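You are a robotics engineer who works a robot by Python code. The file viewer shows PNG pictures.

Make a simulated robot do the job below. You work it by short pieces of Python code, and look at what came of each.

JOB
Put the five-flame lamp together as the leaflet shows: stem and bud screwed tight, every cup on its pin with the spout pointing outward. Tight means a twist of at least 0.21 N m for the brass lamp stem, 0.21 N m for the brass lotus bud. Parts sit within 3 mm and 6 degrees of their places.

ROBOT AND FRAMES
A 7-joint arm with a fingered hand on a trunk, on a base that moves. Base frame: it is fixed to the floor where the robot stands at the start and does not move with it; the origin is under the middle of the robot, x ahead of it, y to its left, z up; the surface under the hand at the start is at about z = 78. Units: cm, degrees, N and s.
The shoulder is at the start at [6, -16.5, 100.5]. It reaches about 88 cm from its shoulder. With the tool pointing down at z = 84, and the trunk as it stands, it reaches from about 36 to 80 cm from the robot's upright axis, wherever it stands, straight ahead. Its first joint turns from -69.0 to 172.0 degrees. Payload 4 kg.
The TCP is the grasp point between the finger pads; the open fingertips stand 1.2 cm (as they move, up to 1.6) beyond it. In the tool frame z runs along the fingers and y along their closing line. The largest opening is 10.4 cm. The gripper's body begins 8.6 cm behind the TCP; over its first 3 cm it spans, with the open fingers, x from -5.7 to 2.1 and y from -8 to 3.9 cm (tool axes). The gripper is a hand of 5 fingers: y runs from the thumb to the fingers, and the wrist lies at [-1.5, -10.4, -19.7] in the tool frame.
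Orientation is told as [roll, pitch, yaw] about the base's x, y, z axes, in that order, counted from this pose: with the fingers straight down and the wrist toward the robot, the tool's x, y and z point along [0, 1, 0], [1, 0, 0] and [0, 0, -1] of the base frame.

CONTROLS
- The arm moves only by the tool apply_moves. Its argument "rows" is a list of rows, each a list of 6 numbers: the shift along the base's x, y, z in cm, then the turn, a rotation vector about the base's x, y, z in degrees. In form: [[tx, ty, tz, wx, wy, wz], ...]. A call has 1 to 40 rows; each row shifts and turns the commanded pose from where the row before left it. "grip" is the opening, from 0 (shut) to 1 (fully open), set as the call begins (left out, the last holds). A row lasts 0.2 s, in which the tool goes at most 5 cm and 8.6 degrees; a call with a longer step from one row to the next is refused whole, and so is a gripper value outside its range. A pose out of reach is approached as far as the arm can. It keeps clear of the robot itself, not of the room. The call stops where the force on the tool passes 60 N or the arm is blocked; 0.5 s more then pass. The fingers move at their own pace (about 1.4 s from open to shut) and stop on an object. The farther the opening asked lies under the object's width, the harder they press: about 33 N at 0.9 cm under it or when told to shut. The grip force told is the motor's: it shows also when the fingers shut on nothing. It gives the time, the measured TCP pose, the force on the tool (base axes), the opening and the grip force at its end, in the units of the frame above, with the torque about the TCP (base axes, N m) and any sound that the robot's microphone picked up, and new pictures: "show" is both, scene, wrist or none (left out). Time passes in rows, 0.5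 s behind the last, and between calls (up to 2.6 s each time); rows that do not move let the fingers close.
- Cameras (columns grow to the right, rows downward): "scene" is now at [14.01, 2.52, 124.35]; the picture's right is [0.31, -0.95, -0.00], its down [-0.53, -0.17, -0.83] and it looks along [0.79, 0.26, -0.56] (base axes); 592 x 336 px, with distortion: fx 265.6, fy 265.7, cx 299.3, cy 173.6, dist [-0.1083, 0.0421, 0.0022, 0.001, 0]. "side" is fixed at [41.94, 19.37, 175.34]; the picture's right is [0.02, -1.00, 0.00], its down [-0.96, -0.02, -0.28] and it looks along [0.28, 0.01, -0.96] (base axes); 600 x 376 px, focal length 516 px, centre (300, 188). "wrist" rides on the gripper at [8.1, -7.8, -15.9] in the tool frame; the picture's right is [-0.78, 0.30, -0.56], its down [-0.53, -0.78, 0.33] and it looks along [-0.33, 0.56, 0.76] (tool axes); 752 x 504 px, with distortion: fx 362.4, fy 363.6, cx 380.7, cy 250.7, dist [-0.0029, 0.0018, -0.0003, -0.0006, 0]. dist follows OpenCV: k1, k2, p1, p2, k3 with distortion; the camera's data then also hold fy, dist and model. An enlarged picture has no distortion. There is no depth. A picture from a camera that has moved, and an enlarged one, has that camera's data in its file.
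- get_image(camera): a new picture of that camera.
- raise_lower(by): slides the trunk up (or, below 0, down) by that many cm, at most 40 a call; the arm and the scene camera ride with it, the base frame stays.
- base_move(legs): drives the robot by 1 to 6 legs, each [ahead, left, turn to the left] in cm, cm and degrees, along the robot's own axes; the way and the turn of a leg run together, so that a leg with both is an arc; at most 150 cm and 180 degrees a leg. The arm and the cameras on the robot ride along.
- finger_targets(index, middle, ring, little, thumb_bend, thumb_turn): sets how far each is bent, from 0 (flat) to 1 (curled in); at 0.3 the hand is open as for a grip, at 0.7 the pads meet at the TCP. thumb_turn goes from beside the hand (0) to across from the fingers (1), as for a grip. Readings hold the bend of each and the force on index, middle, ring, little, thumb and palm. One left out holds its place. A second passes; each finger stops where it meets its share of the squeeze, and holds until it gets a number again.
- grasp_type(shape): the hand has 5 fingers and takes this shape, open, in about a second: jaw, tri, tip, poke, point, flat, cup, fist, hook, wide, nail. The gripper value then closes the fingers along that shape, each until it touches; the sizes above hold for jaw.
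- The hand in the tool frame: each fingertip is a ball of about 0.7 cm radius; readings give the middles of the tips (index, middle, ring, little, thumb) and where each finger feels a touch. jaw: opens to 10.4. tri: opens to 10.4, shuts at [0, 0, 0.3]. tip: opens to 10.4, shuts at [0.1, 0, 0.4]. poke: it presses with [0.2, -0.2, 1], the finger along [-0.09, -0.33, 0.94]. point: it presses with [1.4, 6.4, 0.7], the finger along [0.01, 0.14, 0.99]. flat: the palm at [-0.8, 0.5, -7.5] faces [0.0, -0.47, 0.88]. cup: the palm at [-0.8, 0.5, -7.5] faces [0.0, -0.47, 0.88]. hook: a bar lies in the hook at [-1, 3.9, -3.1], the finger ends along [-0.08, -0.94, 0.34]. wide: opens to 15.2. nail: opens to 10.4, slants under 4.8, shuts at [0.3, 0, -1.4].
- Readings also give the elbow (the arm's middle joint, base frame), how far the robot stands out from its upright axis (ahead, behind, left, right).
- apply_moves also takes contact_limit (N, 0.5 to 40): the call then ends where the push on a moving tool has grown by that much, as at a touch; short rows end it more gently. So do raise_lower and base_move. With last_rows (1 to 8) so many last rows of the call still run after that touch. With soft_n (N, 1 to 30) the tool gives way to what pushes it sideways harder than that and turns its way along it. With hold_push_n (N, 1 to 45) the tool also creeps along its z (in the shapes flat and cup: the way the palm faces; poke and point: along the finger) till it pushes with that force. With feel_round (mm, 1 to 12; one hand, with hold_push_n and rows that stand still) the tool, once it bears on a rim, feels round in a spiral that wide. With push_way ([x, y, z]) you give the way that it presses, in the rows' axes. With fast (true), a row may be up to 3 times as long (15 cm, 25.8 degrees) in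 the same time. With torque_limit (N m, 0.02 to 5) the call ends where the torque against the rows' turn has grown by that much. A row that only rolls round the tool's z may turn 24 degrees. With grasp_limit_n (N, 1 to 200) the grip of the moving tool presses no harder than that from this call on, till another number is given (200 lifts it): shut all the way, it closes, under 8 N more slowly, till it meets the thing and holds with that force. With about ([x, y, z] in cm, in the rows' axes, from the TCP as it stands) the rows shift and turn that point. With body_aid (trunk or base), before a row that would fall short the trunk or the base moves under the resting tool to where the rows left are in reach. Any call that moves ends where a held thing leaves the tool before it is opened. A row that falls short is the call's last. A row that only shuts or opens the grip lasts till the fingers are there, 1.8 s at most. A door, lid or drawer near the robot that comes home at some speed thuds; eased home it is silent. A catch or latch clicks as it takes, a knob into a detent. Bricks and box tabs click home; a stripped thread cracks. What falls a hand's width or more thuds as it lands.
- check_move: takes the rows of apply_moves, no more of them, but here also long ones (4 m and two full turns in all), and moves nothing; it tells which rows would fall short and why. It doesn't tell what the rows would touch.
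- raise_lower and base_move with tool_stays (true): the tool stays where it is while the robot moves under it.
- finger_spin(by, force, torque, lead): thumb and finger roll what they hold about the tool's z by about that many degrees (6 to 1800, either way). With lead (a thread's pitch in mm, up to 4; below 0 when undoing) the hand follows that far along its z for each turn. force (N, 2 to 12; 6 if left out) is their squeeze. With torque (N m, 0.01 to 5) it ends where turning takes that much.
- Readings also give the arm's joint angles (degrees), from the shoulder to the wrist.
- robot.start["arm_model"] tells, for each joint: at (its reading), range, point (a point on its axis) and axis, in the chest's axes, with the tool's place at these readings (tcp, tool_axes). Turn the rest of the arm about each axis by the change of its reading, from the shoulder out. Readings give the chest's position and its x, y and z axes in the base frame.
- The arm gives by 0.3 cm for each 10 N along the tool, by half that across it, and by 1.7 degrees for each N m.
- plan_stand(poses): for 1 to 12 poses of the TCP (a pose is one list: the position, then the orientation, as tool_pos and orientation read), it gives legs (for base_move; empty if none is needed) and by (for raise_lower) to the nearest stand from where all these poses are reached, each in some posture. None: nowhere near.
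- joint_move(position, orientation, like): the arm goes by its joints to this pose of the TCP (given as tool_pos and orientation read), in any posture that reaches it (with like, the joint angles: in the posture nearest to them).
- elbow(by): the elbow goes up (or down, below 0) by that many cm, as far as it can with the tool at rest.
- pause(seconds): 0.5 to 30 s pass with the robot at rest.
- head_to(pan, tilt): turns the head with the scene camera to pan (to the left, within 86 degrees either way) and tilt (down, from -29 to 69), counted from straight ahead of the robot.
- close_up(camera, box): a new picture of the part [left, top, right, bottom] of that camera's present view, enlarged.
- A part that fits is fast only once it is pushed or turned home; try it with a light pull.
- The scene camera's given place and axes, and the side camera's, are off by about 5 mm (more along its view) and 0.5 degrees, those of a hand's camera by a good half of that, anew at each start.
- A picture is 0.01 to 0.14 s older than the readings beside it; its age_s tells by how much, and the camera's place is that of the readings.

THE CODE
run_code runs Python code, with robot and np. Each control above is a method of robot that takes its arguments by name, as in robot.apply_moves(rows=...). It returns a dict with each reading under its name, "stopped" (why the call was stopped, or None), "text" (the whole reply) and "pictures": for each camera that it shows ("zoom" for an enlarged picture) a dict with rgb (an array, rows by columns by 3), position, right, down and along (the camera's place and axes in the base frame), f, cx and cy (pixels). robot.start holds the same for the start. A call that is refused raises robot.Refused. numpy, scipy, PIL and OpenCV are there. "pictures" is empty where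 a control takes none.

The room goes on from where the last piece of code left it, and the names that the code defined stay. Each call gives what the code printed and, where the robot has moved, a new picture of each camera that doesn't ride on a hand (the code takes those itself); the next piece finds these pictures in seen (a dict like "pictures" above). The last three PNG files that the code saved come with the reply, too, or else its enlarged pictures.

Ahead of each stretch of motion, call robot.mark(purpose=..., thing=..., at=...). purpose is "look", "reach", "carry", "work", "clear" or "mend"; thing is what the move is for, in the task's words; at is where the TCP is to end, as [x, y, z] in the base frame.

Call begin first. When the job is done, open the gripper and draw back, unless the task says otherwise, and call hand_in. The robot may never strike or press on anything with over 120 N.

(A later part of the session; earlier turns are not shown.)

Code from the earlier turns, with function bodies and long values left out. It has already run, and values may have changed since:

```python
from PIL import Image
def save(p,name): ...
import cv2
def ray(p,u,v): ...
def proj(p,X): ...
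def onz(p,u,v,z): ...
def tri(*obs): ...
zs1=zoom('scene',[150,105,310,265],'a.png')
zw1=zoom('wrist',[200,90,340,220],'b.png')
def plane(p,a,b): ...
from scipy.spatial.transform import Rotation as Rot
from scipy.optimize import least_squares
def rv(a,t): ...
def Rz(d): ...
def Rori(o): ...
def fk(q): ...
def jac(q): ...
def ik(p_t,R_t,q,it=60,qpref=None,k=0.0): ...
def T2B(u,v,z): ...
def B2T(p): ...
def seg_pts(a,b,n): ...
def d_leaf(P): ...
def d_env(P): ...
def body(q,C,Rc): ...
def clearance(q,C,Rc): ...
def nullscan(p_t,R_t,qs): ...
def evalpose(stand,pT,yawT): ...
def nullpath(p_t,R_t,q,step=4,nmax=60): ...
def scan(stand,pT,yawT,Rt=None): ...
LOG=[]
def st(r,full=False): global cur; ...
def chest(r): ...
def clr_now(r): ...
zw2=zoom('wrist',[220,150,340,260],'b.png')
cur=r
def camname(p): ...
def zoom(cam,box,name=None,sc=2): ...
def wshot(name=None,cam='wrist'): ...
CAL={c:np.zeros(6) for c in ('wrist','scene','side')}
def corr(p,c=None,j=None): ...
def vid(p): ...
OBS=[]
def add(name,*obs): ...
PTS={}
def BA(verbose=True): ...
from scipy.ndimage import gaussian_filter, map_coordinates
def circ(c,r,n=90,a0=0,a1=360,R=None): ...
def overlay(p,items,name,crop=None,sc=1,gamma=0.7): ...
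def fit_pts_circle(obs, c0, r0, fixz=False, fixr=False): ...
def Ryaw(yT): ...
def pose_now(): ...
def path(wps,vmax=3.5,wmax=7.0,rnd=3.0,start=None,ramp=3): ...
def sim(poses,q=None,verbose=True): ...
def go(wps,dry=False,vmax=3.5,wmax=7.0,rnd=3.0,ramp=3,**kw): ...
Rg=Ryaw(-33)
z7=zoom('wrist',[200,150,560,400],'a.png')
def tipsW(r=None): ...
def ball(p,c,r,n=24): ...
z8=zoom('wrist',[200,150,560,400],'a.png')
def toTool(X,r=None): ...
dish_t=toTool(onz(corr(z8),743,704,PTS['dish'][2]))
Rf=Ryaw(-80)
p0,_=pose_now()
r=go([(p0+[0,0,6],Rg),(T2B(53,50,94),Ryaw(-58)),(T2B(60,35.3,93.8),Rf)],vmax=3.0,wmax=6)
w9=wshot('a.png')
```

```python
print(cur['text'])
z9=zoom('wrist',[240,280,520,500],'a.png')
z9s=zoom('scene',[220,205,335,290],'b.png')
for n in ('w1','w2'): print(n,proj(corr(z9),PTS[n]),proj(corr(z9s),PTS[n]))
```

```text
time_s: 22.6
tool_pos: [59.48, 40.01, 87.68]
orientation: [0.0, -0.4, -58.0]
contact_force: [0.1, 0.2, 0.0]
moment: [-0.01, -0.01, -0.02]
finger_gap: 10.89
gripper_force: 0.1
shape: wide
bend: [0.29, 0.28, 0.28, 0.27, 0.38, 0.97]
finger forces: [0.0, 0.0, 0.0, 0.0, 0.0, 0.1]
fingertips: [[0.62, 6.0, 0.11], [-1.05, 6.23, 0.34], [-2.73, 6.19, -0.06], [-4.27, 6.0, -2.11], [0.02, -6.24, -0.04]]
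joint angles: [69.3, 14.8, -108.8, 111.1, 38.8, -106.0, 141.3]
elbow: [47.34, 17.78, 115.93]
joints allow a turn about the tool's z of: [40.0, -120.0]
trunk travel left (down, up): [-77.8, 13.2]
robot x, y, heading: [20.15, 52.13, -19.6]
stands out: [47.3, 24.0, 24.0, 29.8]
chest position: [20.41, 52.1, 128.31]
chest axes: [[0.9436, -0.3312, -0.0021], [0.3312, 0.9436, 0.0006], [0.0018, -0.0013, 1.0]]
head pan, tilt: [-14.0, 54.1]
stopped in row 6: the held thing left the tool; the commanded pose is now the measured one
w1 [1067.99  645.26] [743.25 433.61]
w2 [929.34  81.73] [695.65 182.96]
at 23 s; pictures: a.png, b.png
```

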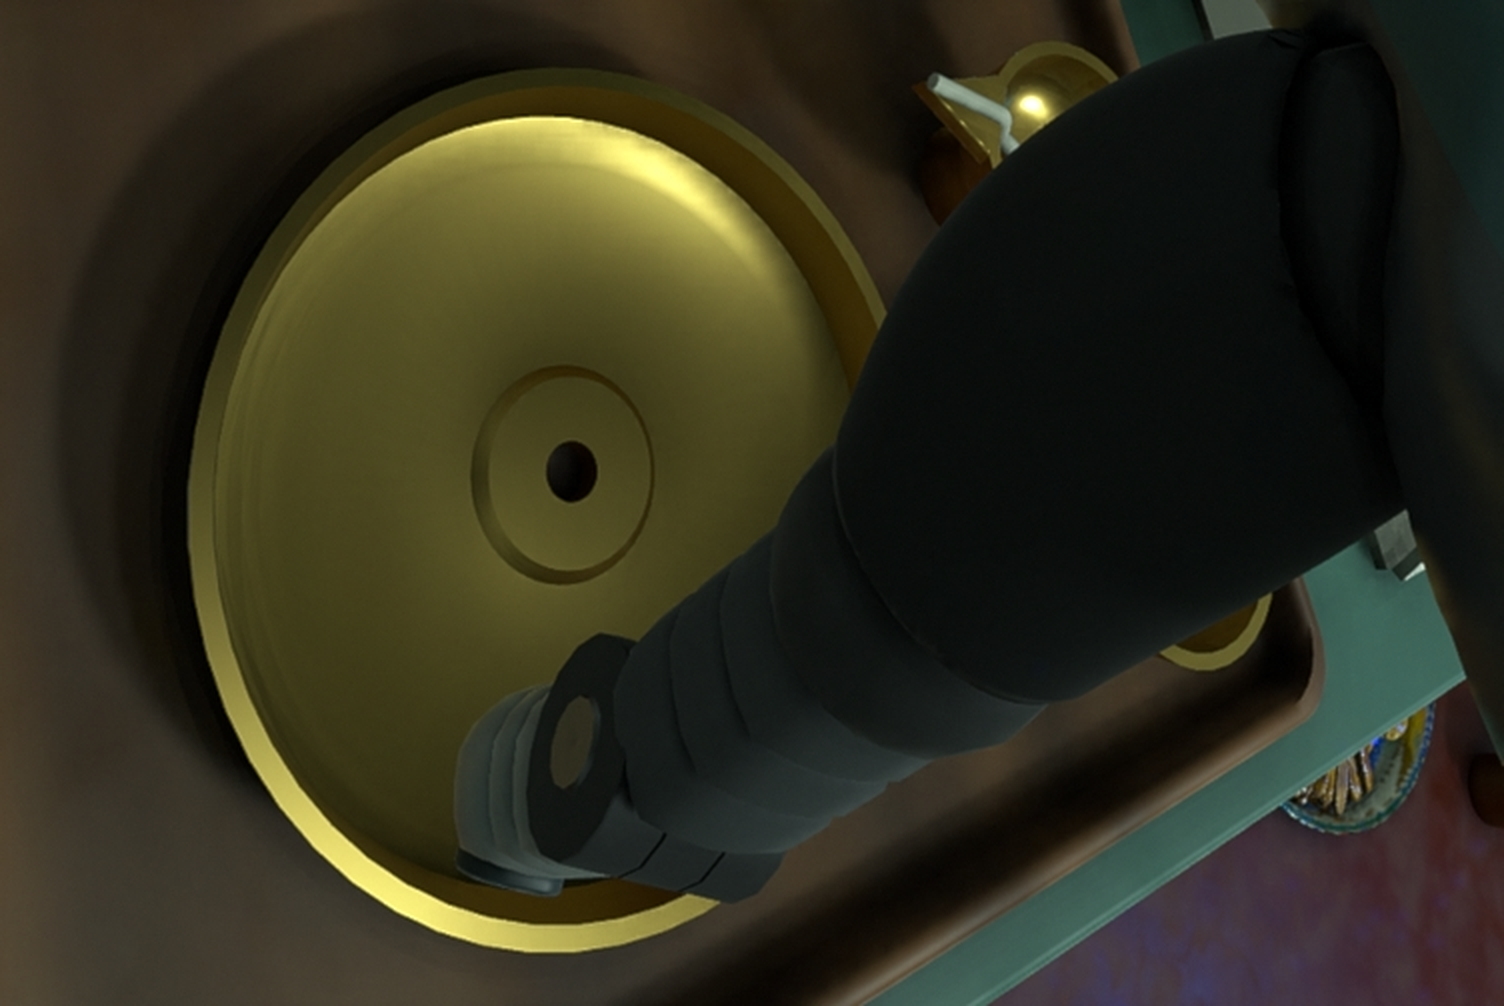

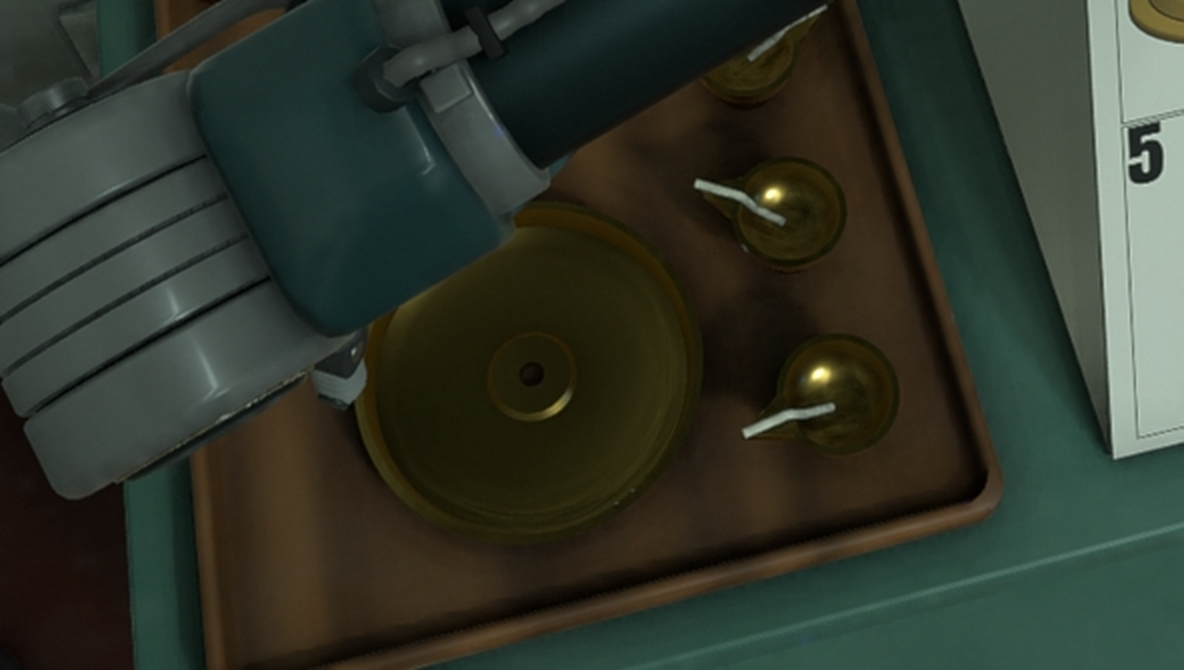

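```python
d2,e=tri((corr(z9),571,471),(corr(z9s),532,374)); print(d2,B2T(d2),e)
d2=onz(corr(z9),571,471,PTS['dish'][2]); print(B2T(d2), 'moved (tool axes at grasp)',(d2-PTS['dish'])@Rg)
# dish profile from the early scene view and the leaflet
im=overlay(zs1,[],None,crop=(380,320,640,500),gamma=0.55); Image.fromarray(im).resize((1300,900),Image.BICUBIC).save('a.png')
zoom('scene',[365,170,430,205],'b.png')
im=overlay(z8,[ball(z8,t,0.7) for t in tipsW(LOG[-2])[:3]]+[circ(np.r_[PTS['dish'][:2],80.5],6.08)],'c.png')
```

```text
[56.2  39.41 79.46] [39.82 55.91 79.46] [0.03, 0.03]
[39.84 55.88 79.45] moved (tool axes at grasp) [-2.9   1.93  0.  ]
at 23 s; pictures: a.png, b.png, c.png
```

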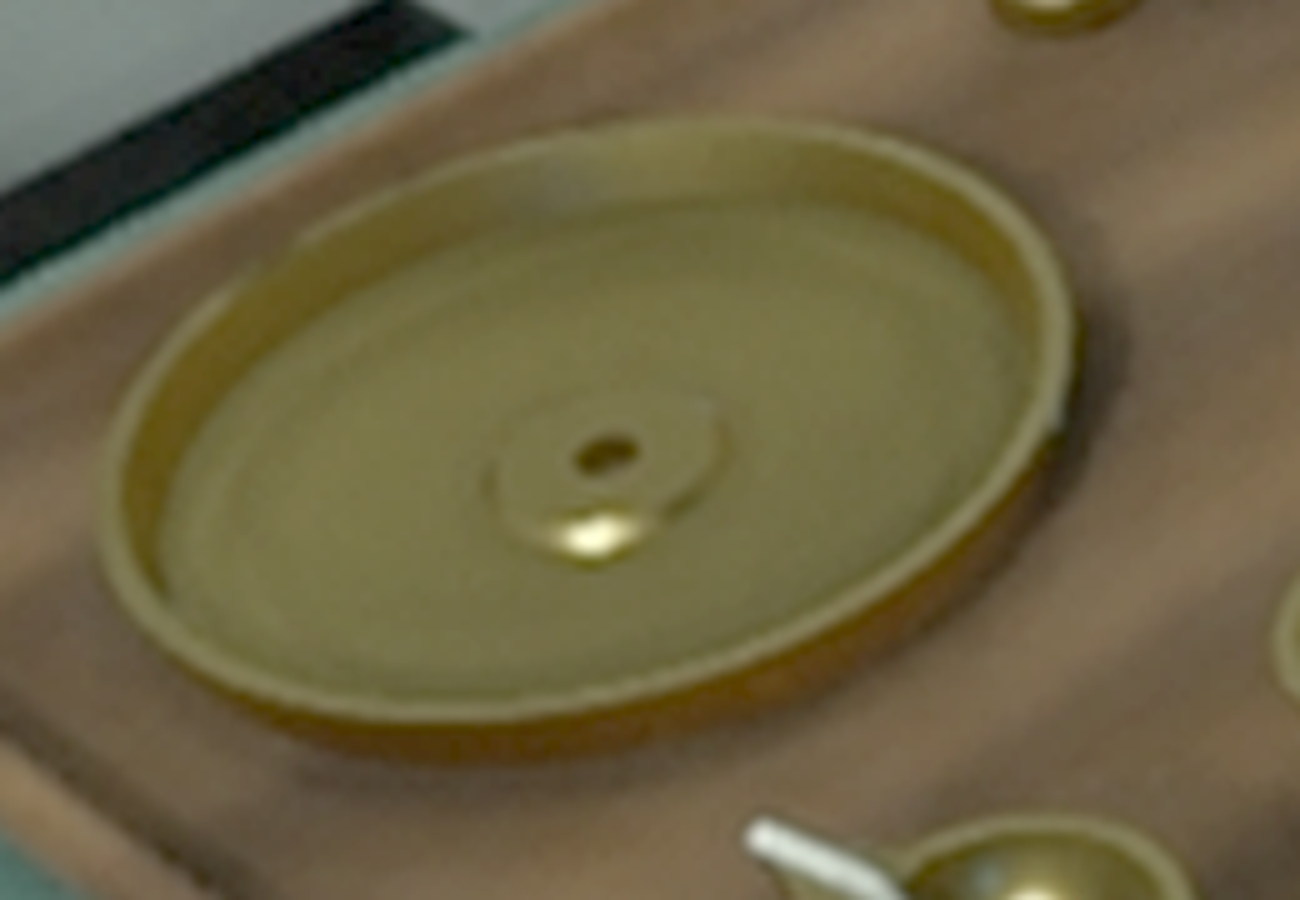

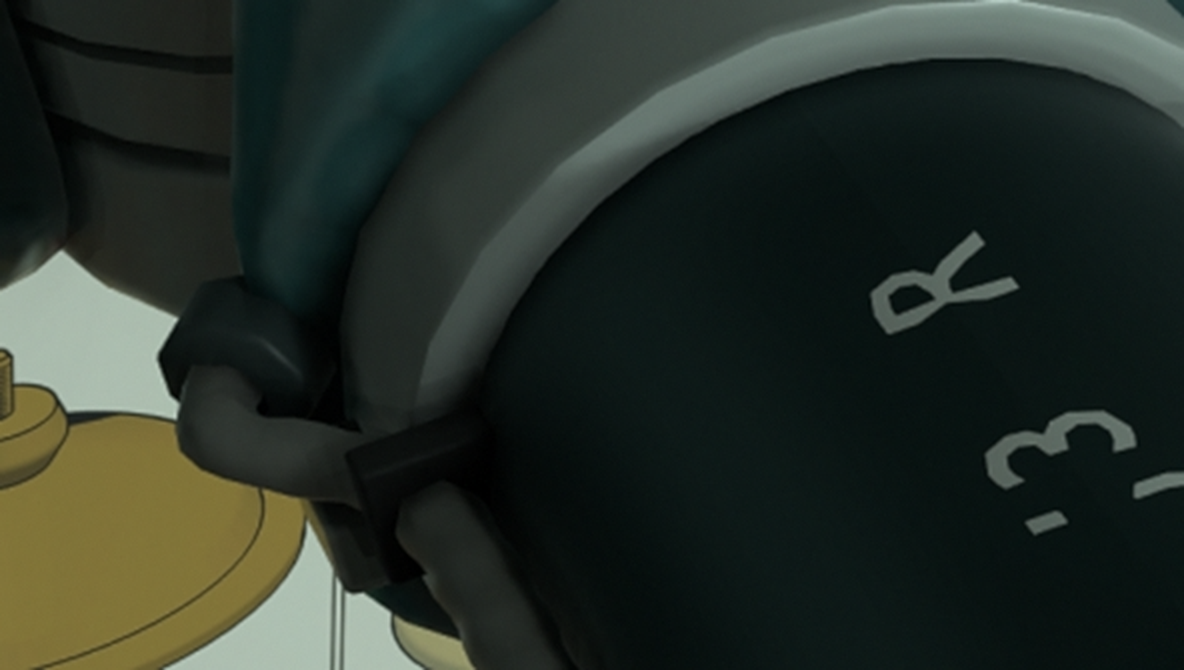

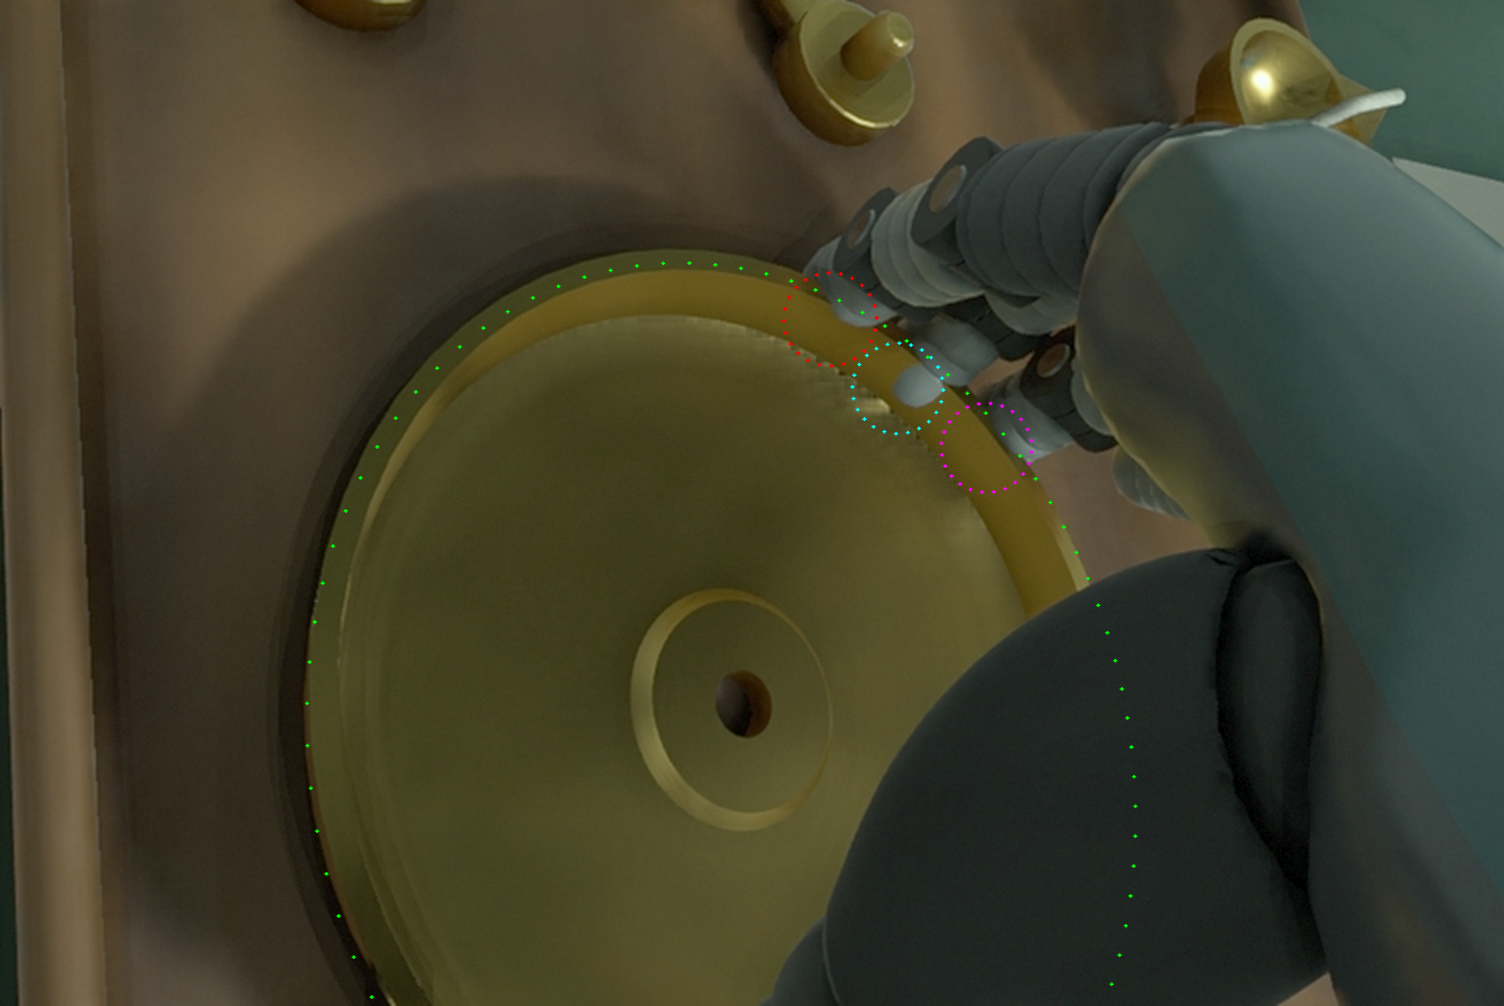

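```python
Rg=Ryaw(-4); dc=d2.copy(); tcp_dish=dc-Rg@np.array([-0.1,0.2,0]); tcp_dish[2]=79.95
robot.mark(purpose='mend',thing='drip dish (grip anew)',at=[float(x) for x in tcp_dish])
r=go([(np.r_[tcp_dish[:2],85],Rg),(tcp_dish,Rg)],vmax=2.2,wmax=6.5,rnd=1.5,grip=0.88)
print(r['fingertips'],tcp_dish)
z10=zoom('wrist',[200,150,560,400],'a.png')
```

```text
t 25.1 stop None pos [56.26, 39.65, 79.9] T [39.8  56.16 79.9 ] ori [-0.1, -0.1, -23.5] F [0.5, -0.9, 0.3] M [-0.05, 0.04, -0.03] gap 13.32 gf 0.2
   q [69.5, 20.4, -127.5, 114.4, 16.0, -81.7, 126.3] elbowT [ 37.57  29.09 115.83] ff [0.0, 0.0, 0.0, 0.1, 0.1, 0.0] clr 9.2
   extra {"joints allow a turn about the tool's z of": [80.0, -360.0]}
[[0.68, 7.28, -0.71], [-1.13, 7.36, -0.55], [-2.88, 7.5, -0.9], [-4.3, 7.11, -2.94], [-0.03, -7.34, -0.69]] [56.07 39.54 79.95]
at 25 s; pictures: scene, side, a.png
```

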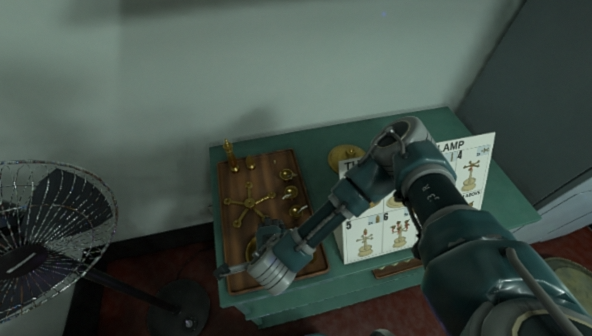

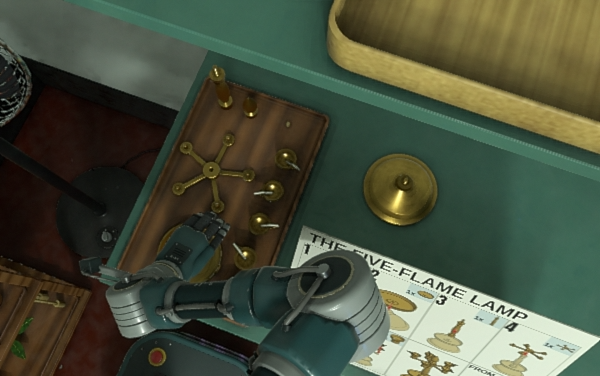

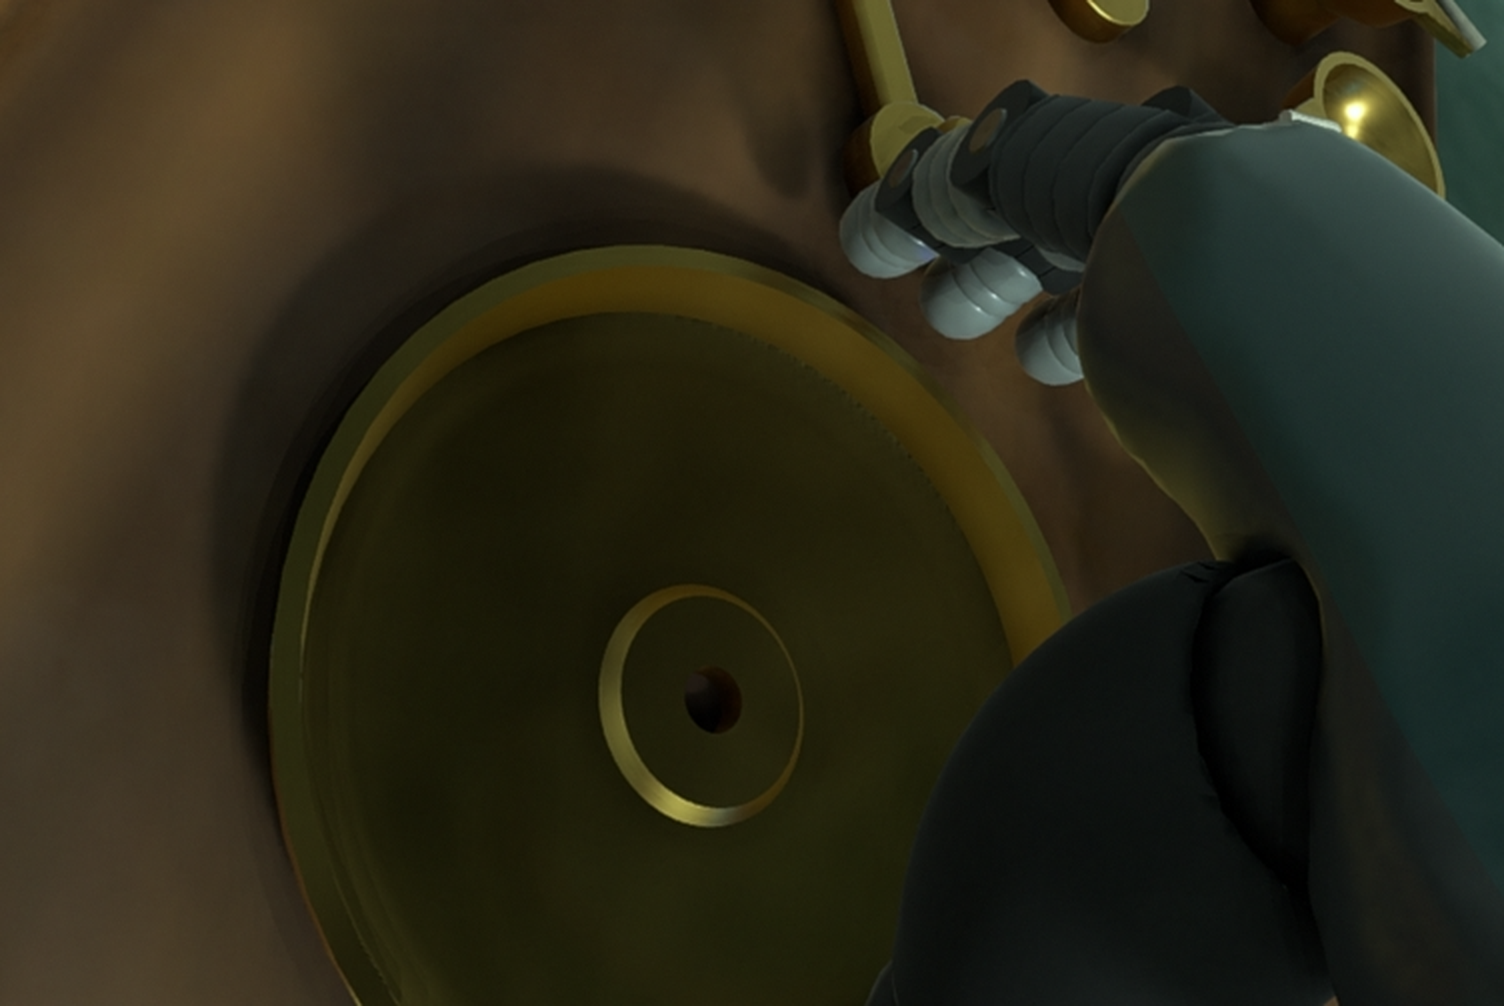

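```python
print(toTool(onz(corr(z10),713,700,PTS['dish'][2])))
r=st(robot.apply_moves(rows=[[0,0,0.08,0,0,0]]+[[0]*6]*4,grip=10.3/15.2,grasp_limit_n=14))
print(r['fingertips'],r['touch'],r['mean force'])
z11=zoom('wrist',[200,150,560,400],'a.png')
```

```text
[0.05 0.15 0.45]
t 27.3 stop None pos [56.35, 39.63, 80.44] T [39.89 56.17 80.44] ori [0.2, 0.9, -23.4] F [3.1, -1.0, 12.3] M [0.33, 0.66, 0.03] gap 10.64 gf 13.5
   q [70.5, 21.0, -126.8, 115.0, 17.5, -80.8, 125.4] elbowT [ 37.69  28.97 116.54] ff [9.3, 3.6, 0.3, 0.0, 27.6, 0.1] clr 9.3
   extra {'mean force': [1.96, -0.67, 9.2], 'touch': [[0.45, 5.33, 0.21], [-1.08, 5.15, 0.28], None, None, [-0.24, -6.66, 0.5]], "joints allow a turn about the tool's z of": [80.0, -360.0]}
[[0.6, 5.8, 0.3], [-1.12, 5.64, 0.34], [-2.71, 5.45, 0.07], [-4.17, 4.95, -1.71], [0.02, -6.19, -0.03]] [[0.45, 5.33, 0.21], [-1.08, 5.15, 0.28], None, None, [-0.24, -6.66, 0.5]] [1.96, -0.67, 9.2]
at 27 s; pictures: scene, side, a.png
```

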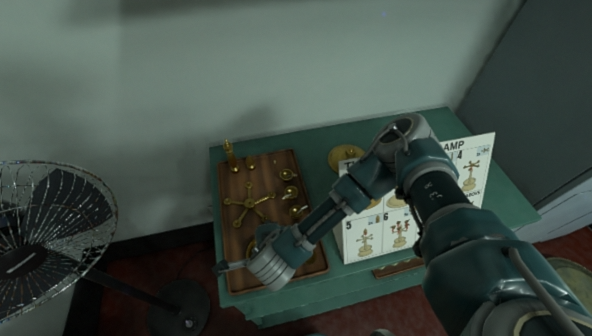

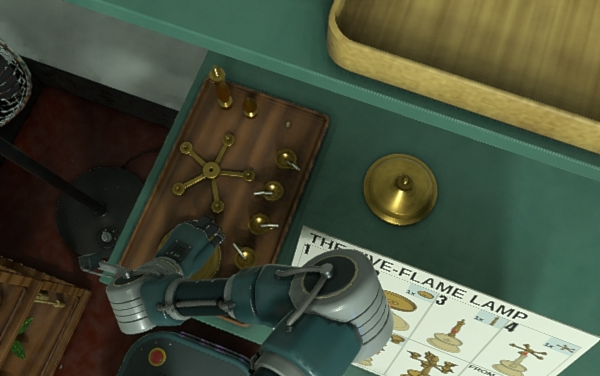

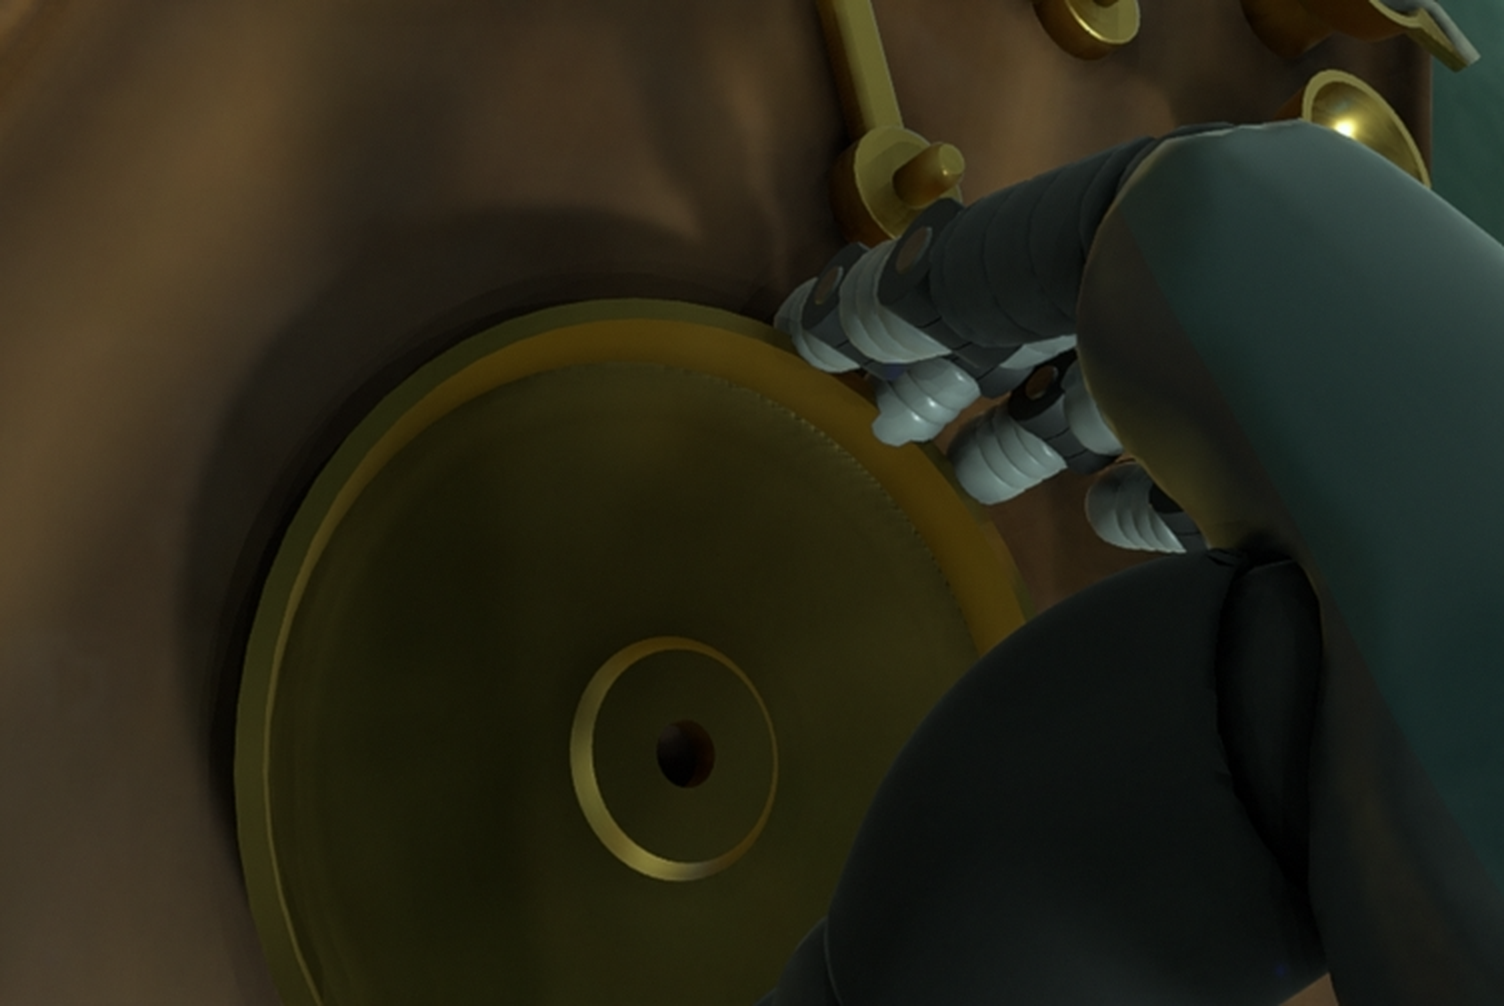

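```python
def touchW(r):
    return [None if t is None else np.array(r['tool_pos'])+Rori(r['orientation'])@np.array(t) for t in r['touch']]
r1=[l for l in LOG if l.get('touch')][0]
for rr in (r1,cur):
    print('tips z',tipsW(rr)[:,2],'touch z',[None if t is None else round(t[2],2) for t in touchW(rr)])
def feat(p,kind):
    a=p['rgb'].astype(float)+3
    if kind=='lum': f=np.log(a.sum(2))*3
    elif kind=='yel': f=np.log(a[...,1]/a[...,2])*4
    elif kind=='gr': f=np.log(a[...,1]/a[...,0])*8
    return gaussian_filter(f,1.5)
def edges(p,P3,w=12,kind='yel',sign=0,thr=0.0,F=None):
    q=corr(p); uv=proj(q,P3); t=np.gradient(uv,axis=0); t/=np.linalg.norm(t,axis=1)[:,None]; n=np.c_[t[:,1],-t[:,0]]
    cen=uv.mean(0)
    if ((uv-cen)*n).sum()<0: n=-n
    F=feat(p,kind) if F is None else F; s=np.arange(-w,w+.01,0.5); out=[]
    H,W=F.shape
    for a,b in zip(uv,n):
        xy=a+s[:,None]*b
        if xy.min()<1 or xy[:,0].max()>W-2 or xy[:,1].max()>H-2: continue
        g=np.gradient(map_coordinates(F,[xy[:,1],xy[:,0]],order=1)); g=np.abs(g) if sign==0 else g*sign
        i=int(np.argmax(g))
        if g[i]>thr and 0<i<len(s)-1: out.append(xy[i])
    return np.array(out)
def fit_tilted(p,sets,c0,tilt0=(0,0),free=(1,1,1,1,1),scale=0.02):
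    # sets: list of (uv points, dz, radius); pose = centre + tilt about base x,y
    q=corr(p); rays=[np.array([ray(q,u,v)[1] for u,v in uv]) for uv,_,_ in sets]; o=q['position']
    x0=np.r_[c0,tilt0]; fr=np.array(free,bool)
    def res(y):
        x=x0.copy(); x[fr]=y; n=Rot.from_rotvec(np.radians([x[3],x[4],0])).apply([0,0,1]); out=[]
        for D,(uv,dz,r_) in zip(rays,sets):
            c=x[:3]+n*dz; X=o+D*(((c-o)@n)/(D@n))[:,None]; out.append(np.linalg.norm(X-c,axis=1)-r_)
        return np.concatenate(out)
    s=least_squares(res,x0[fr],loss='cauchy',f_scale=scale); x=x0.copy(); x[fr]=s.x
    return x,float(np.median(np.abs(s.fun)))
def mark_pts(p,uvs,name,gamma=0.7):
    im=(255*(p['rgb']/255.)**gamma).astype(np.uint8).copy(); cols=[(255,0,0),(0,255,255),(255,0,255),(0,255,0)]
    for i,uv in enumerate(uvs):
        for u,v in uv: cv2.circle(im,(int(u*16),int(v*16)),24,cols[i%4],-1,cv2.LINE_AA,4)
    Image.fromarray(im).save(name)
E={}
for nm,p,hole in (('z10',z10,(713,700)),('z11',z11,(686,754))):
    c=onz(corr(p),*hole,79.45)
    e=edges(p,circ(c+[0,0,1.05],6.07,120,-30,150),w=14,kind='yel',sign=-1,thr=0.02)
    x,er=fit_tilted(p,[(e,1.05,6.07),([hole],0,0)],c); print(nm,x,er,len(e)); E[nm]=e
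mark_pts(z11,[E['z11']],'a.png')
```

```text
tips z [79.65 79.45 79.7  81.52 79.87] touch z [np.float64(80.11), np.float64(79.81), np.float64(80.02), None, np.float64(80.03)]
tips z [80.05 80.01 80.27 82.06 80.57] touch z [np.float64(80.15), np.float64(80.08), None, None, np.float64(80.04)]
z10 [56.64 39.5  79.01 -0.99 -1.46] 0.0062653387958264695 103
z11 [56.4  39.52 78.49 -0.14 -5.74] 0.0059534633357052336 95
at 27 s; pictures: a.png
```

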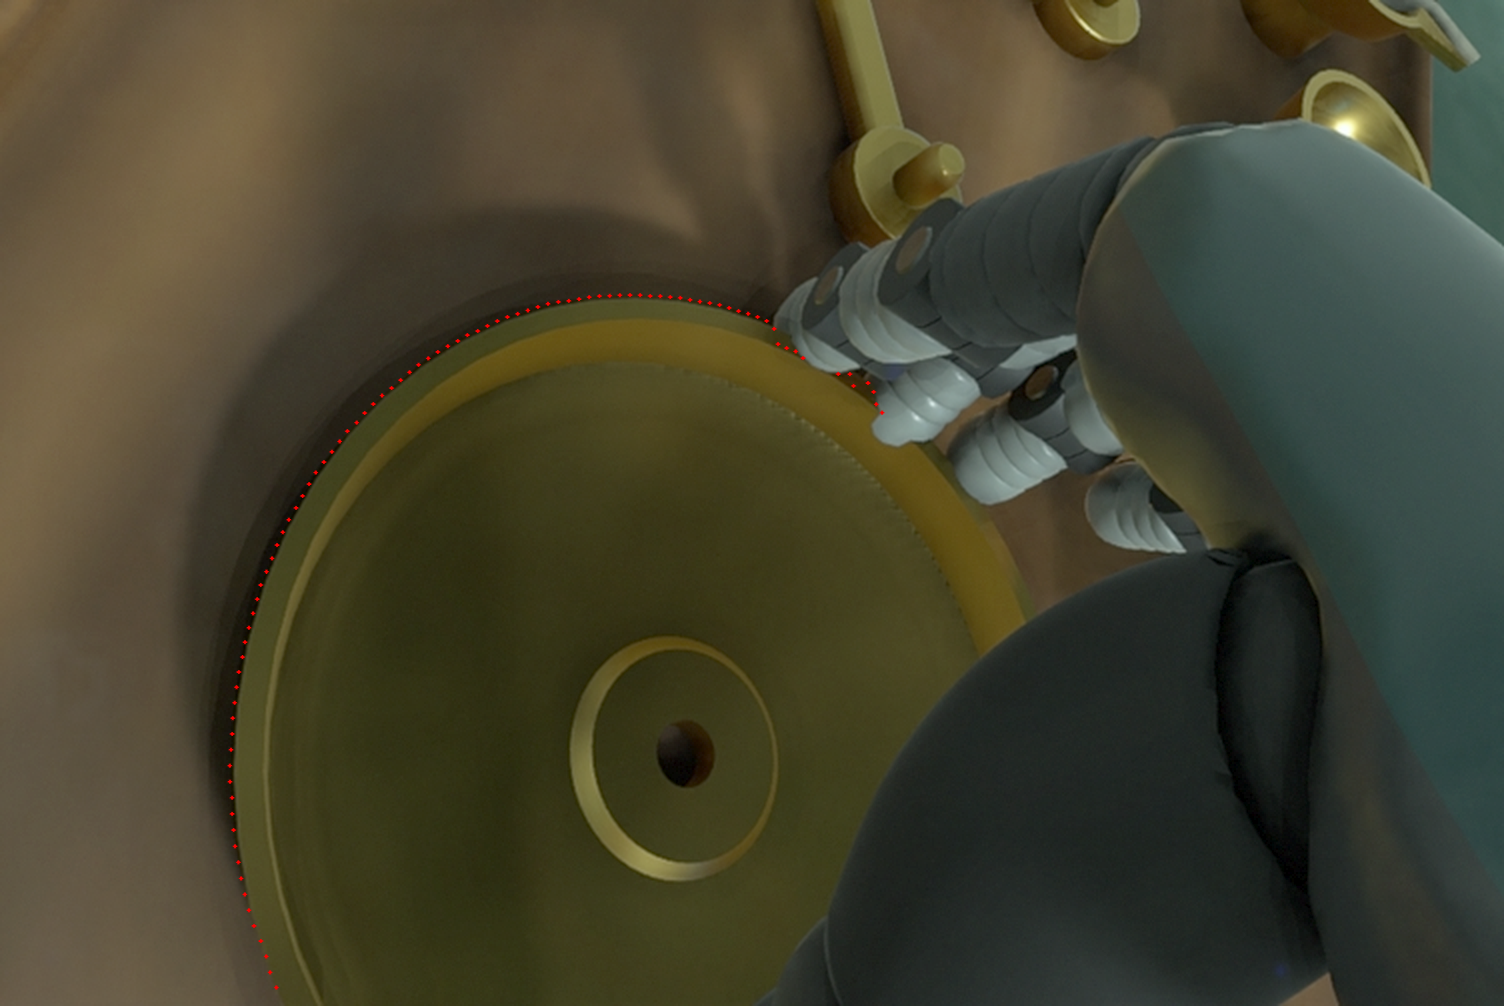

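```python
robot.mark(purpose='mend',thing='drip dish (thumb rode over the rim)',at=[56.2,39.5,79.6])
r=st(robot.apply_moves(rows=[[0,0,0.5,0,0,0],[0,0,0.3,0,0,0]],grip=0.88))
z12=zoom('wrist',[200,150,560,400],'a.png'); print(r['fingertips'])
```

```text
t 28.2 stop None pos [56.13, 39.55, 80.78] T [39.71 56.02 80.78] ori [0.1, 0.1, -23.4] F [-0.7, 1.1, 0.3] M [0.01, 0.01, -0.01] gap 11.94 gf 0.0
   q [70.3, 21.0, -126.9, 115.8, 16.7, -82.2, 125.7] elbowT [ 37.46  29.06 116.26] ff [0.0, 0.0, 0.0, 0.0, 0.0, 0.1] clr 9.4
   extra {"joints allow a turn about the tool's z of": [80.0, -360.0]}
[[0.64, 6.75, -0.14], [-1.15, 6.54, -0.06], [-2.67, 6.32, -0.22], [-4.29, 5.61, -1.73], [0.07, -6.92, -0.42]]
at 28 s; pictures: scene, side, a.png
```

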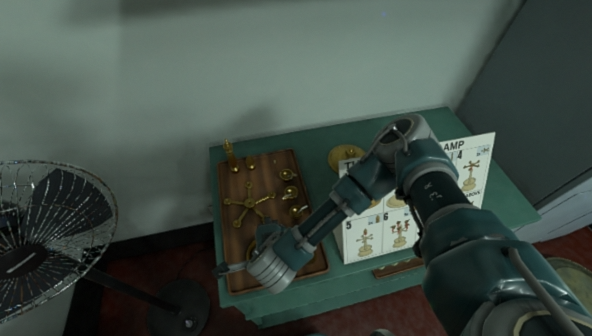

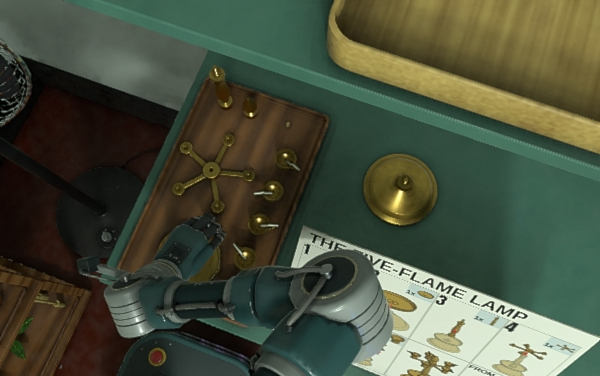

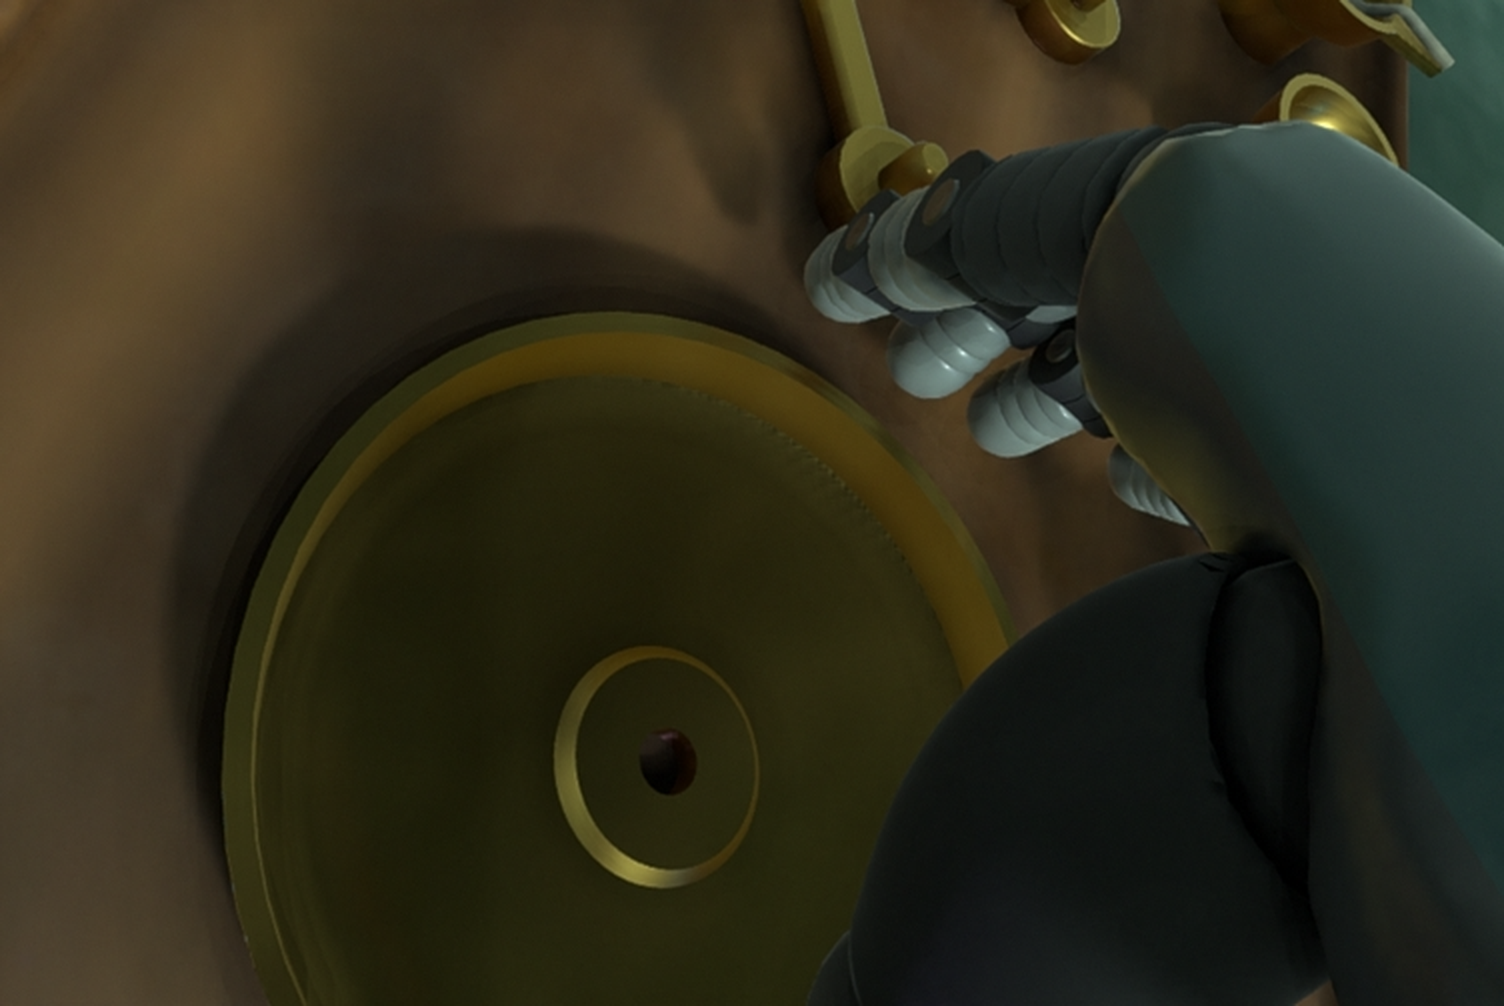

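```python
TOOLOBS=[]  # (pic, point in tool frame, u, v, sigma cm)
for p,tips,uvs in ((z7,[[0.63,7.36,-0.71],[-1.16,7.49,-0.62],[-2.77,7.65,-1.04]],[(887,229),(966,292),(1059,338)]),(z10,[[0.68,7.28,-0.71],[-1.13,7.36,-0.55],[-2.88,7.5,-0.9]],[(881,236),(961,298),(1056,343)])):
    for t,uv in zip(tips,uvs): TOOLOBS.append((p,np.array(t),uv[0],uv[1],0.15))
ZCON={'dish':(79.08,0.1)}
add('dish2',(z9,571,471),(z9s,532,374),(z10,713,700)); ZCON['dish2']=(79.08,0.1)
add('w2',(z9,934,79),(z9s,696,183)); add('w1',(z9s,744,433)); add('pb',(z12,930,158))
STAND0={vid(p) for p in (zs1,zw1,zw2)}
def shiftpic(q,s):
    R=Rz(s[2]); q=dict(q); q['position']=R@q['position']+[s[0],s[1],0]
    for k in ('right','down','along'): q[k]=R@q[k]
    return q
JIT={}
def BA(verbose=True,sjw=(.05,.1),sjs=(.04,.06),only=None):
    names=sorted({o[0] for o in OBS if sum(1 for b in OBS if b[0]==o[0])>1}); O=[o for o in OBS if o[0] in names]
    views=sorted({vid(o[1]) for o in O if o[1]['_cam']!='side'})
    X0=[PTS[nm] if nm in PTS else tri(*[(corr(p),u,v) for n,p,u,v in O if n==nm])[0] for nm in names]
    cams=list(CAL); nv=len(views)
    x0=np.r_[np.concatenate([CAL[c] for c in cams]),np.zeros(3),np.zeros(6*nv),np.concatenate(X0)]
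    sig={'wrist':np.array([.3,.3,.3,.3,.3,.3]),'scene':np.array([.5,.5,.8,.5,.5,.5]),'side':np.array([.5,.5,.8,.5,.5,.5])}
    SJ=np.array([[ (sjw if v[0]=='wrist' else sjs)[0]]*3+[(sjw if v[0]=='wrist' else sjs)[1]]*3 for v in views])
    pics={id(o[1]):o[1] for o in O}; vi={i:(views.index(vid(p)) if p['_cam']!='side' else None) for i,p in pics.items()}
    grp={i:[k for k,o in enumerate(O) if id(o[1])==i] for i in pics}; ni=np.array([names.index(o[0]) for o in O]); UV=np.array([[o[2],o[3]] for o in O],float)
    s0={i:(vid(p) in STAND0) for i,p in pics.items()}
    def res(x):
        C={c:x[6*i:6*i+6] for i,c in enumerate(cams)}; s=x[18:21]; J=x[21:21+6*nv].reshape(-1,6); X=x[21+6*nv:].reshape(-1,3)
        r=np.zeros((len(O),2))
        for i,p in pics.items():
            q=corr(p,C[p['_cam']],J[vi[i]] if vi[i] is not None else None)
            if s0[i]: q=shiftpic(q,s)
            g=grp[i]; r[g]=(proj(q,X[ni[g]])-UV[g])/2.0
        t=[]
        for p,pt,u,v,sg in TOOLOBS:
            q=corr(p,C['wrist']); W=p['_tp']+Rori(p['_to'])@pt; t.append((proj(q,W)-[u,v])*((W-q['position'])@q['along'])/q['f']/sg)
        zc=[(X[names.index(n)][2]-z)/sg for n,(z,sg) in ZCON.items() if n in names]
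        return np.r_[r.ravel(),np.concatenate(t),zc,np.concatenate([C[c]/sig[c] for c in cams]),s/[.4,.4,.3],(J/SJ).ravel()]
    s=least_squares(res,x0,loss='soft_l1',f_scale=2,x_scale=0.1,max_nfev=15)
    x=s.x; sd=np.sqrt(np.diag(np.linalg.inv(s.jac.T@s.jac)))
    for i,c in enumerate(cams): CAL[c]=x[6*i:6*i+6]; print(c,CAL[c],'+-',sd[6*i:6*i+6])
    print('stand0',x[18:21],'cost',round(s.cost,1),'n',len(s.fun)-len(x))
    X=x[21+6*nv:].reshape(-1,3); SD=sd[21+6*nv:].reshape(-1,3); rr=res(x); r=rr[:2*len(O)].reshape(-1,2)*2
    for i,n in enumerate(names):
        PTS[n]=X[i]
        if verbose and (only is None or n in only): print('%8s'%n,X[i],'T',B2T(X[i]),'+-',SD[i],'res',[round(float(np.linalg.norm(r[k])),1) for k,o in enumerate(O) if o[0]==n])
    for v,j in zip(views,x[21:21+6*nv].reshape(-1,6)): JIT[v]=j
    print('tool res',rr[2*len(O):2*len(O)+2*len(TOOLOBS)]); print('jit',np.abs(x[21:21+6*nv].reshape(-1,6)).max(0))
BA()
zh=PTS['dish2'][2]
print('grasp1 centre in tool',toTool(onz(corr(z8),743,704,zh),r1))
print('grasp2 centre in tool',toTool(onz(corr(z11),686,754,zh),LOG[-2]))
d3=onz(corr(z12),668,762,zh); print('now',d3,B2T(d3),toTool(d3))
```

```text
wrist [-0.26 -0.07  0.31  0.16  0.    0.05] +- [0.08 0.09 0.14 0.17 0.13 0.14]
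scene [ 0.05 -0.16 -0.79  0.19  0.13 -0.  ] +- [0.19 0.22 0.19 0.17 0.16 0.16]
side [-0.05  0.05  0.08 -0.19  0.13  0.02] +- [0.26 0.27 0.22 0.16 0.16 0.18]
stand0 [0.18 0.1  0.04] cost 22.1 n 154
  budtip [85.36 29.89 85.22] T [70.49 56.67 85.22] +- [0.13 0.12 0.18] res [0.6, 1.0, 1.2, 0.4]
    dish [57.21 43.   79.18] T [39.58 59.63 79.18] +- [0.07 0.09 0.08] res [1.8, 0.3, 0.1, 0.8, 0.7, 0.2]
   dish2 [56.1  39.74 79.14] T [39.62 56.19 79.14] +- [0.08 0.09 0.09] res [0.7, 0.4, 0.4]
 footcol [69.85  0.19 83.24] T [65.78 23.5  83.24] +- [0.13 0.13 0.15] res [0.7, 0.7, 0.5, 0.4, 0.6, 0.2]
     hub [72.58 36.91 80.37] T [56.09 59.02 80.37] +- [0.08 0.1  0.11] res [0.6, 0.6, 0.7, 0.7, 0.1]
  leafTL [ 56.67  19.13 104.61] T [ 47.03  36.94 104.61] +- [0.1  0.1  0.15] res [0.2, 0.4, 0.1]
      pa [68.89 43.11 80.63] T [50.55 63.63 80.63] +- [0.08 0.1  0.11] res [0.8, 0.6, 1.3, 3.1, 1.2, 0.6]
      pb [65.55 35.36 80.53] T [49.99 55.21 80.53] +- [0.07 0.09 0.09] res [2.9, 0.7, 1.6, 1.8, 0.7, 1.3, 1.7, 1.6]
      pc [77.32 42.3  80.58] T [58.77 65.68 80.58] +- [0.09 0.1  0.12] res [1.0, 1.3, 1.7, 1.2, 1.1, 1.2]
      pd [79.15 34.04 80.58] T [63.25 58.51 80.58] +- [0.09 0.11 0.12] res [1.1, 1.4, 0.4, 1.8, 0.4]
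      pe [71.89 29.75 80.56] T [57.84 52.04 80.56] +- [0.08 0.1  0.12] res [2.3, 1.7, 1.5, 0.6]
     peg [82.64 22.32 79.98] T [70.46 48.62 79.98] +- [0.13 0.12 0.19] res [0.9, 0.5, 0.7, 1.1]
 stemcol [87.17 35.   91.27] T [70.49 62.1  91.27] +- [0.14 0.12 0.16] res [0.2, 0.2, 0.2]
 stemtip [87.2  35.02 93.87] T [70.51 62.12 93.87] +- [0.13 0.12 0.15] res [0.8, 0.8, 0.4, 0.6, 1.2]
    stud [69.88  0.21 84.75] T [65.8  23.52 84.75] +- [0.13 0.13 0.15] res [0.9, 0.5, 0.5, 1.6, 1.3, 0.6]
      w1 [49.48 35.07 81.87] T [34.94 49.58 81.87] +- [0.08 0.1  0.14] res [0.6, 0.6, 0.7, 0.7, 0.4]
      w2 [57.99 31.61 81.88] T [44.11 49.15 81.88] +- [0.07 0.09 0.09] res [1.2, 0.2, 1.0, 1.3, 1.7, 0.3, 0.8, 0.2]
      w3 [61.42 23.59 81.95] T [50.02 42.74 81.95] +- [0.09 0.1  0.12] res [0.6, 0.9, 1.9, 0.2]
      w4 [67.5  28.21 81.85] T [54.21 49.13 81.85] +- [0.08 0.1  0.12] res [0.6, 0.6, 1.0, 0.7]
      w5 [72.34 19.84 81.9 ] T [61.57 42.85 81.9 ] +- [0.1  0.11 0.13] res [1.0, 1.2, 1.2, 0.3, 0.9]
tool res [-0.25 -0.07  0.23 -0.18  0.27 -0.94  0.33 -0.72  0.43 -0.21  0.57 -0.07]
jit [0.08 0.02 0.05 0.06 0.13 0.03]
grasp1 centre in tool [-0.3   0.04  0.55]
grasp2 centre in tool [-0.13 -0.64  1.31]
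now [55.43 40.02 79.14] [38.89 56.23 79.14] [ 0.15 -0.83  1.64]
at 28 s; pictures: none, as the robot has not moved
```

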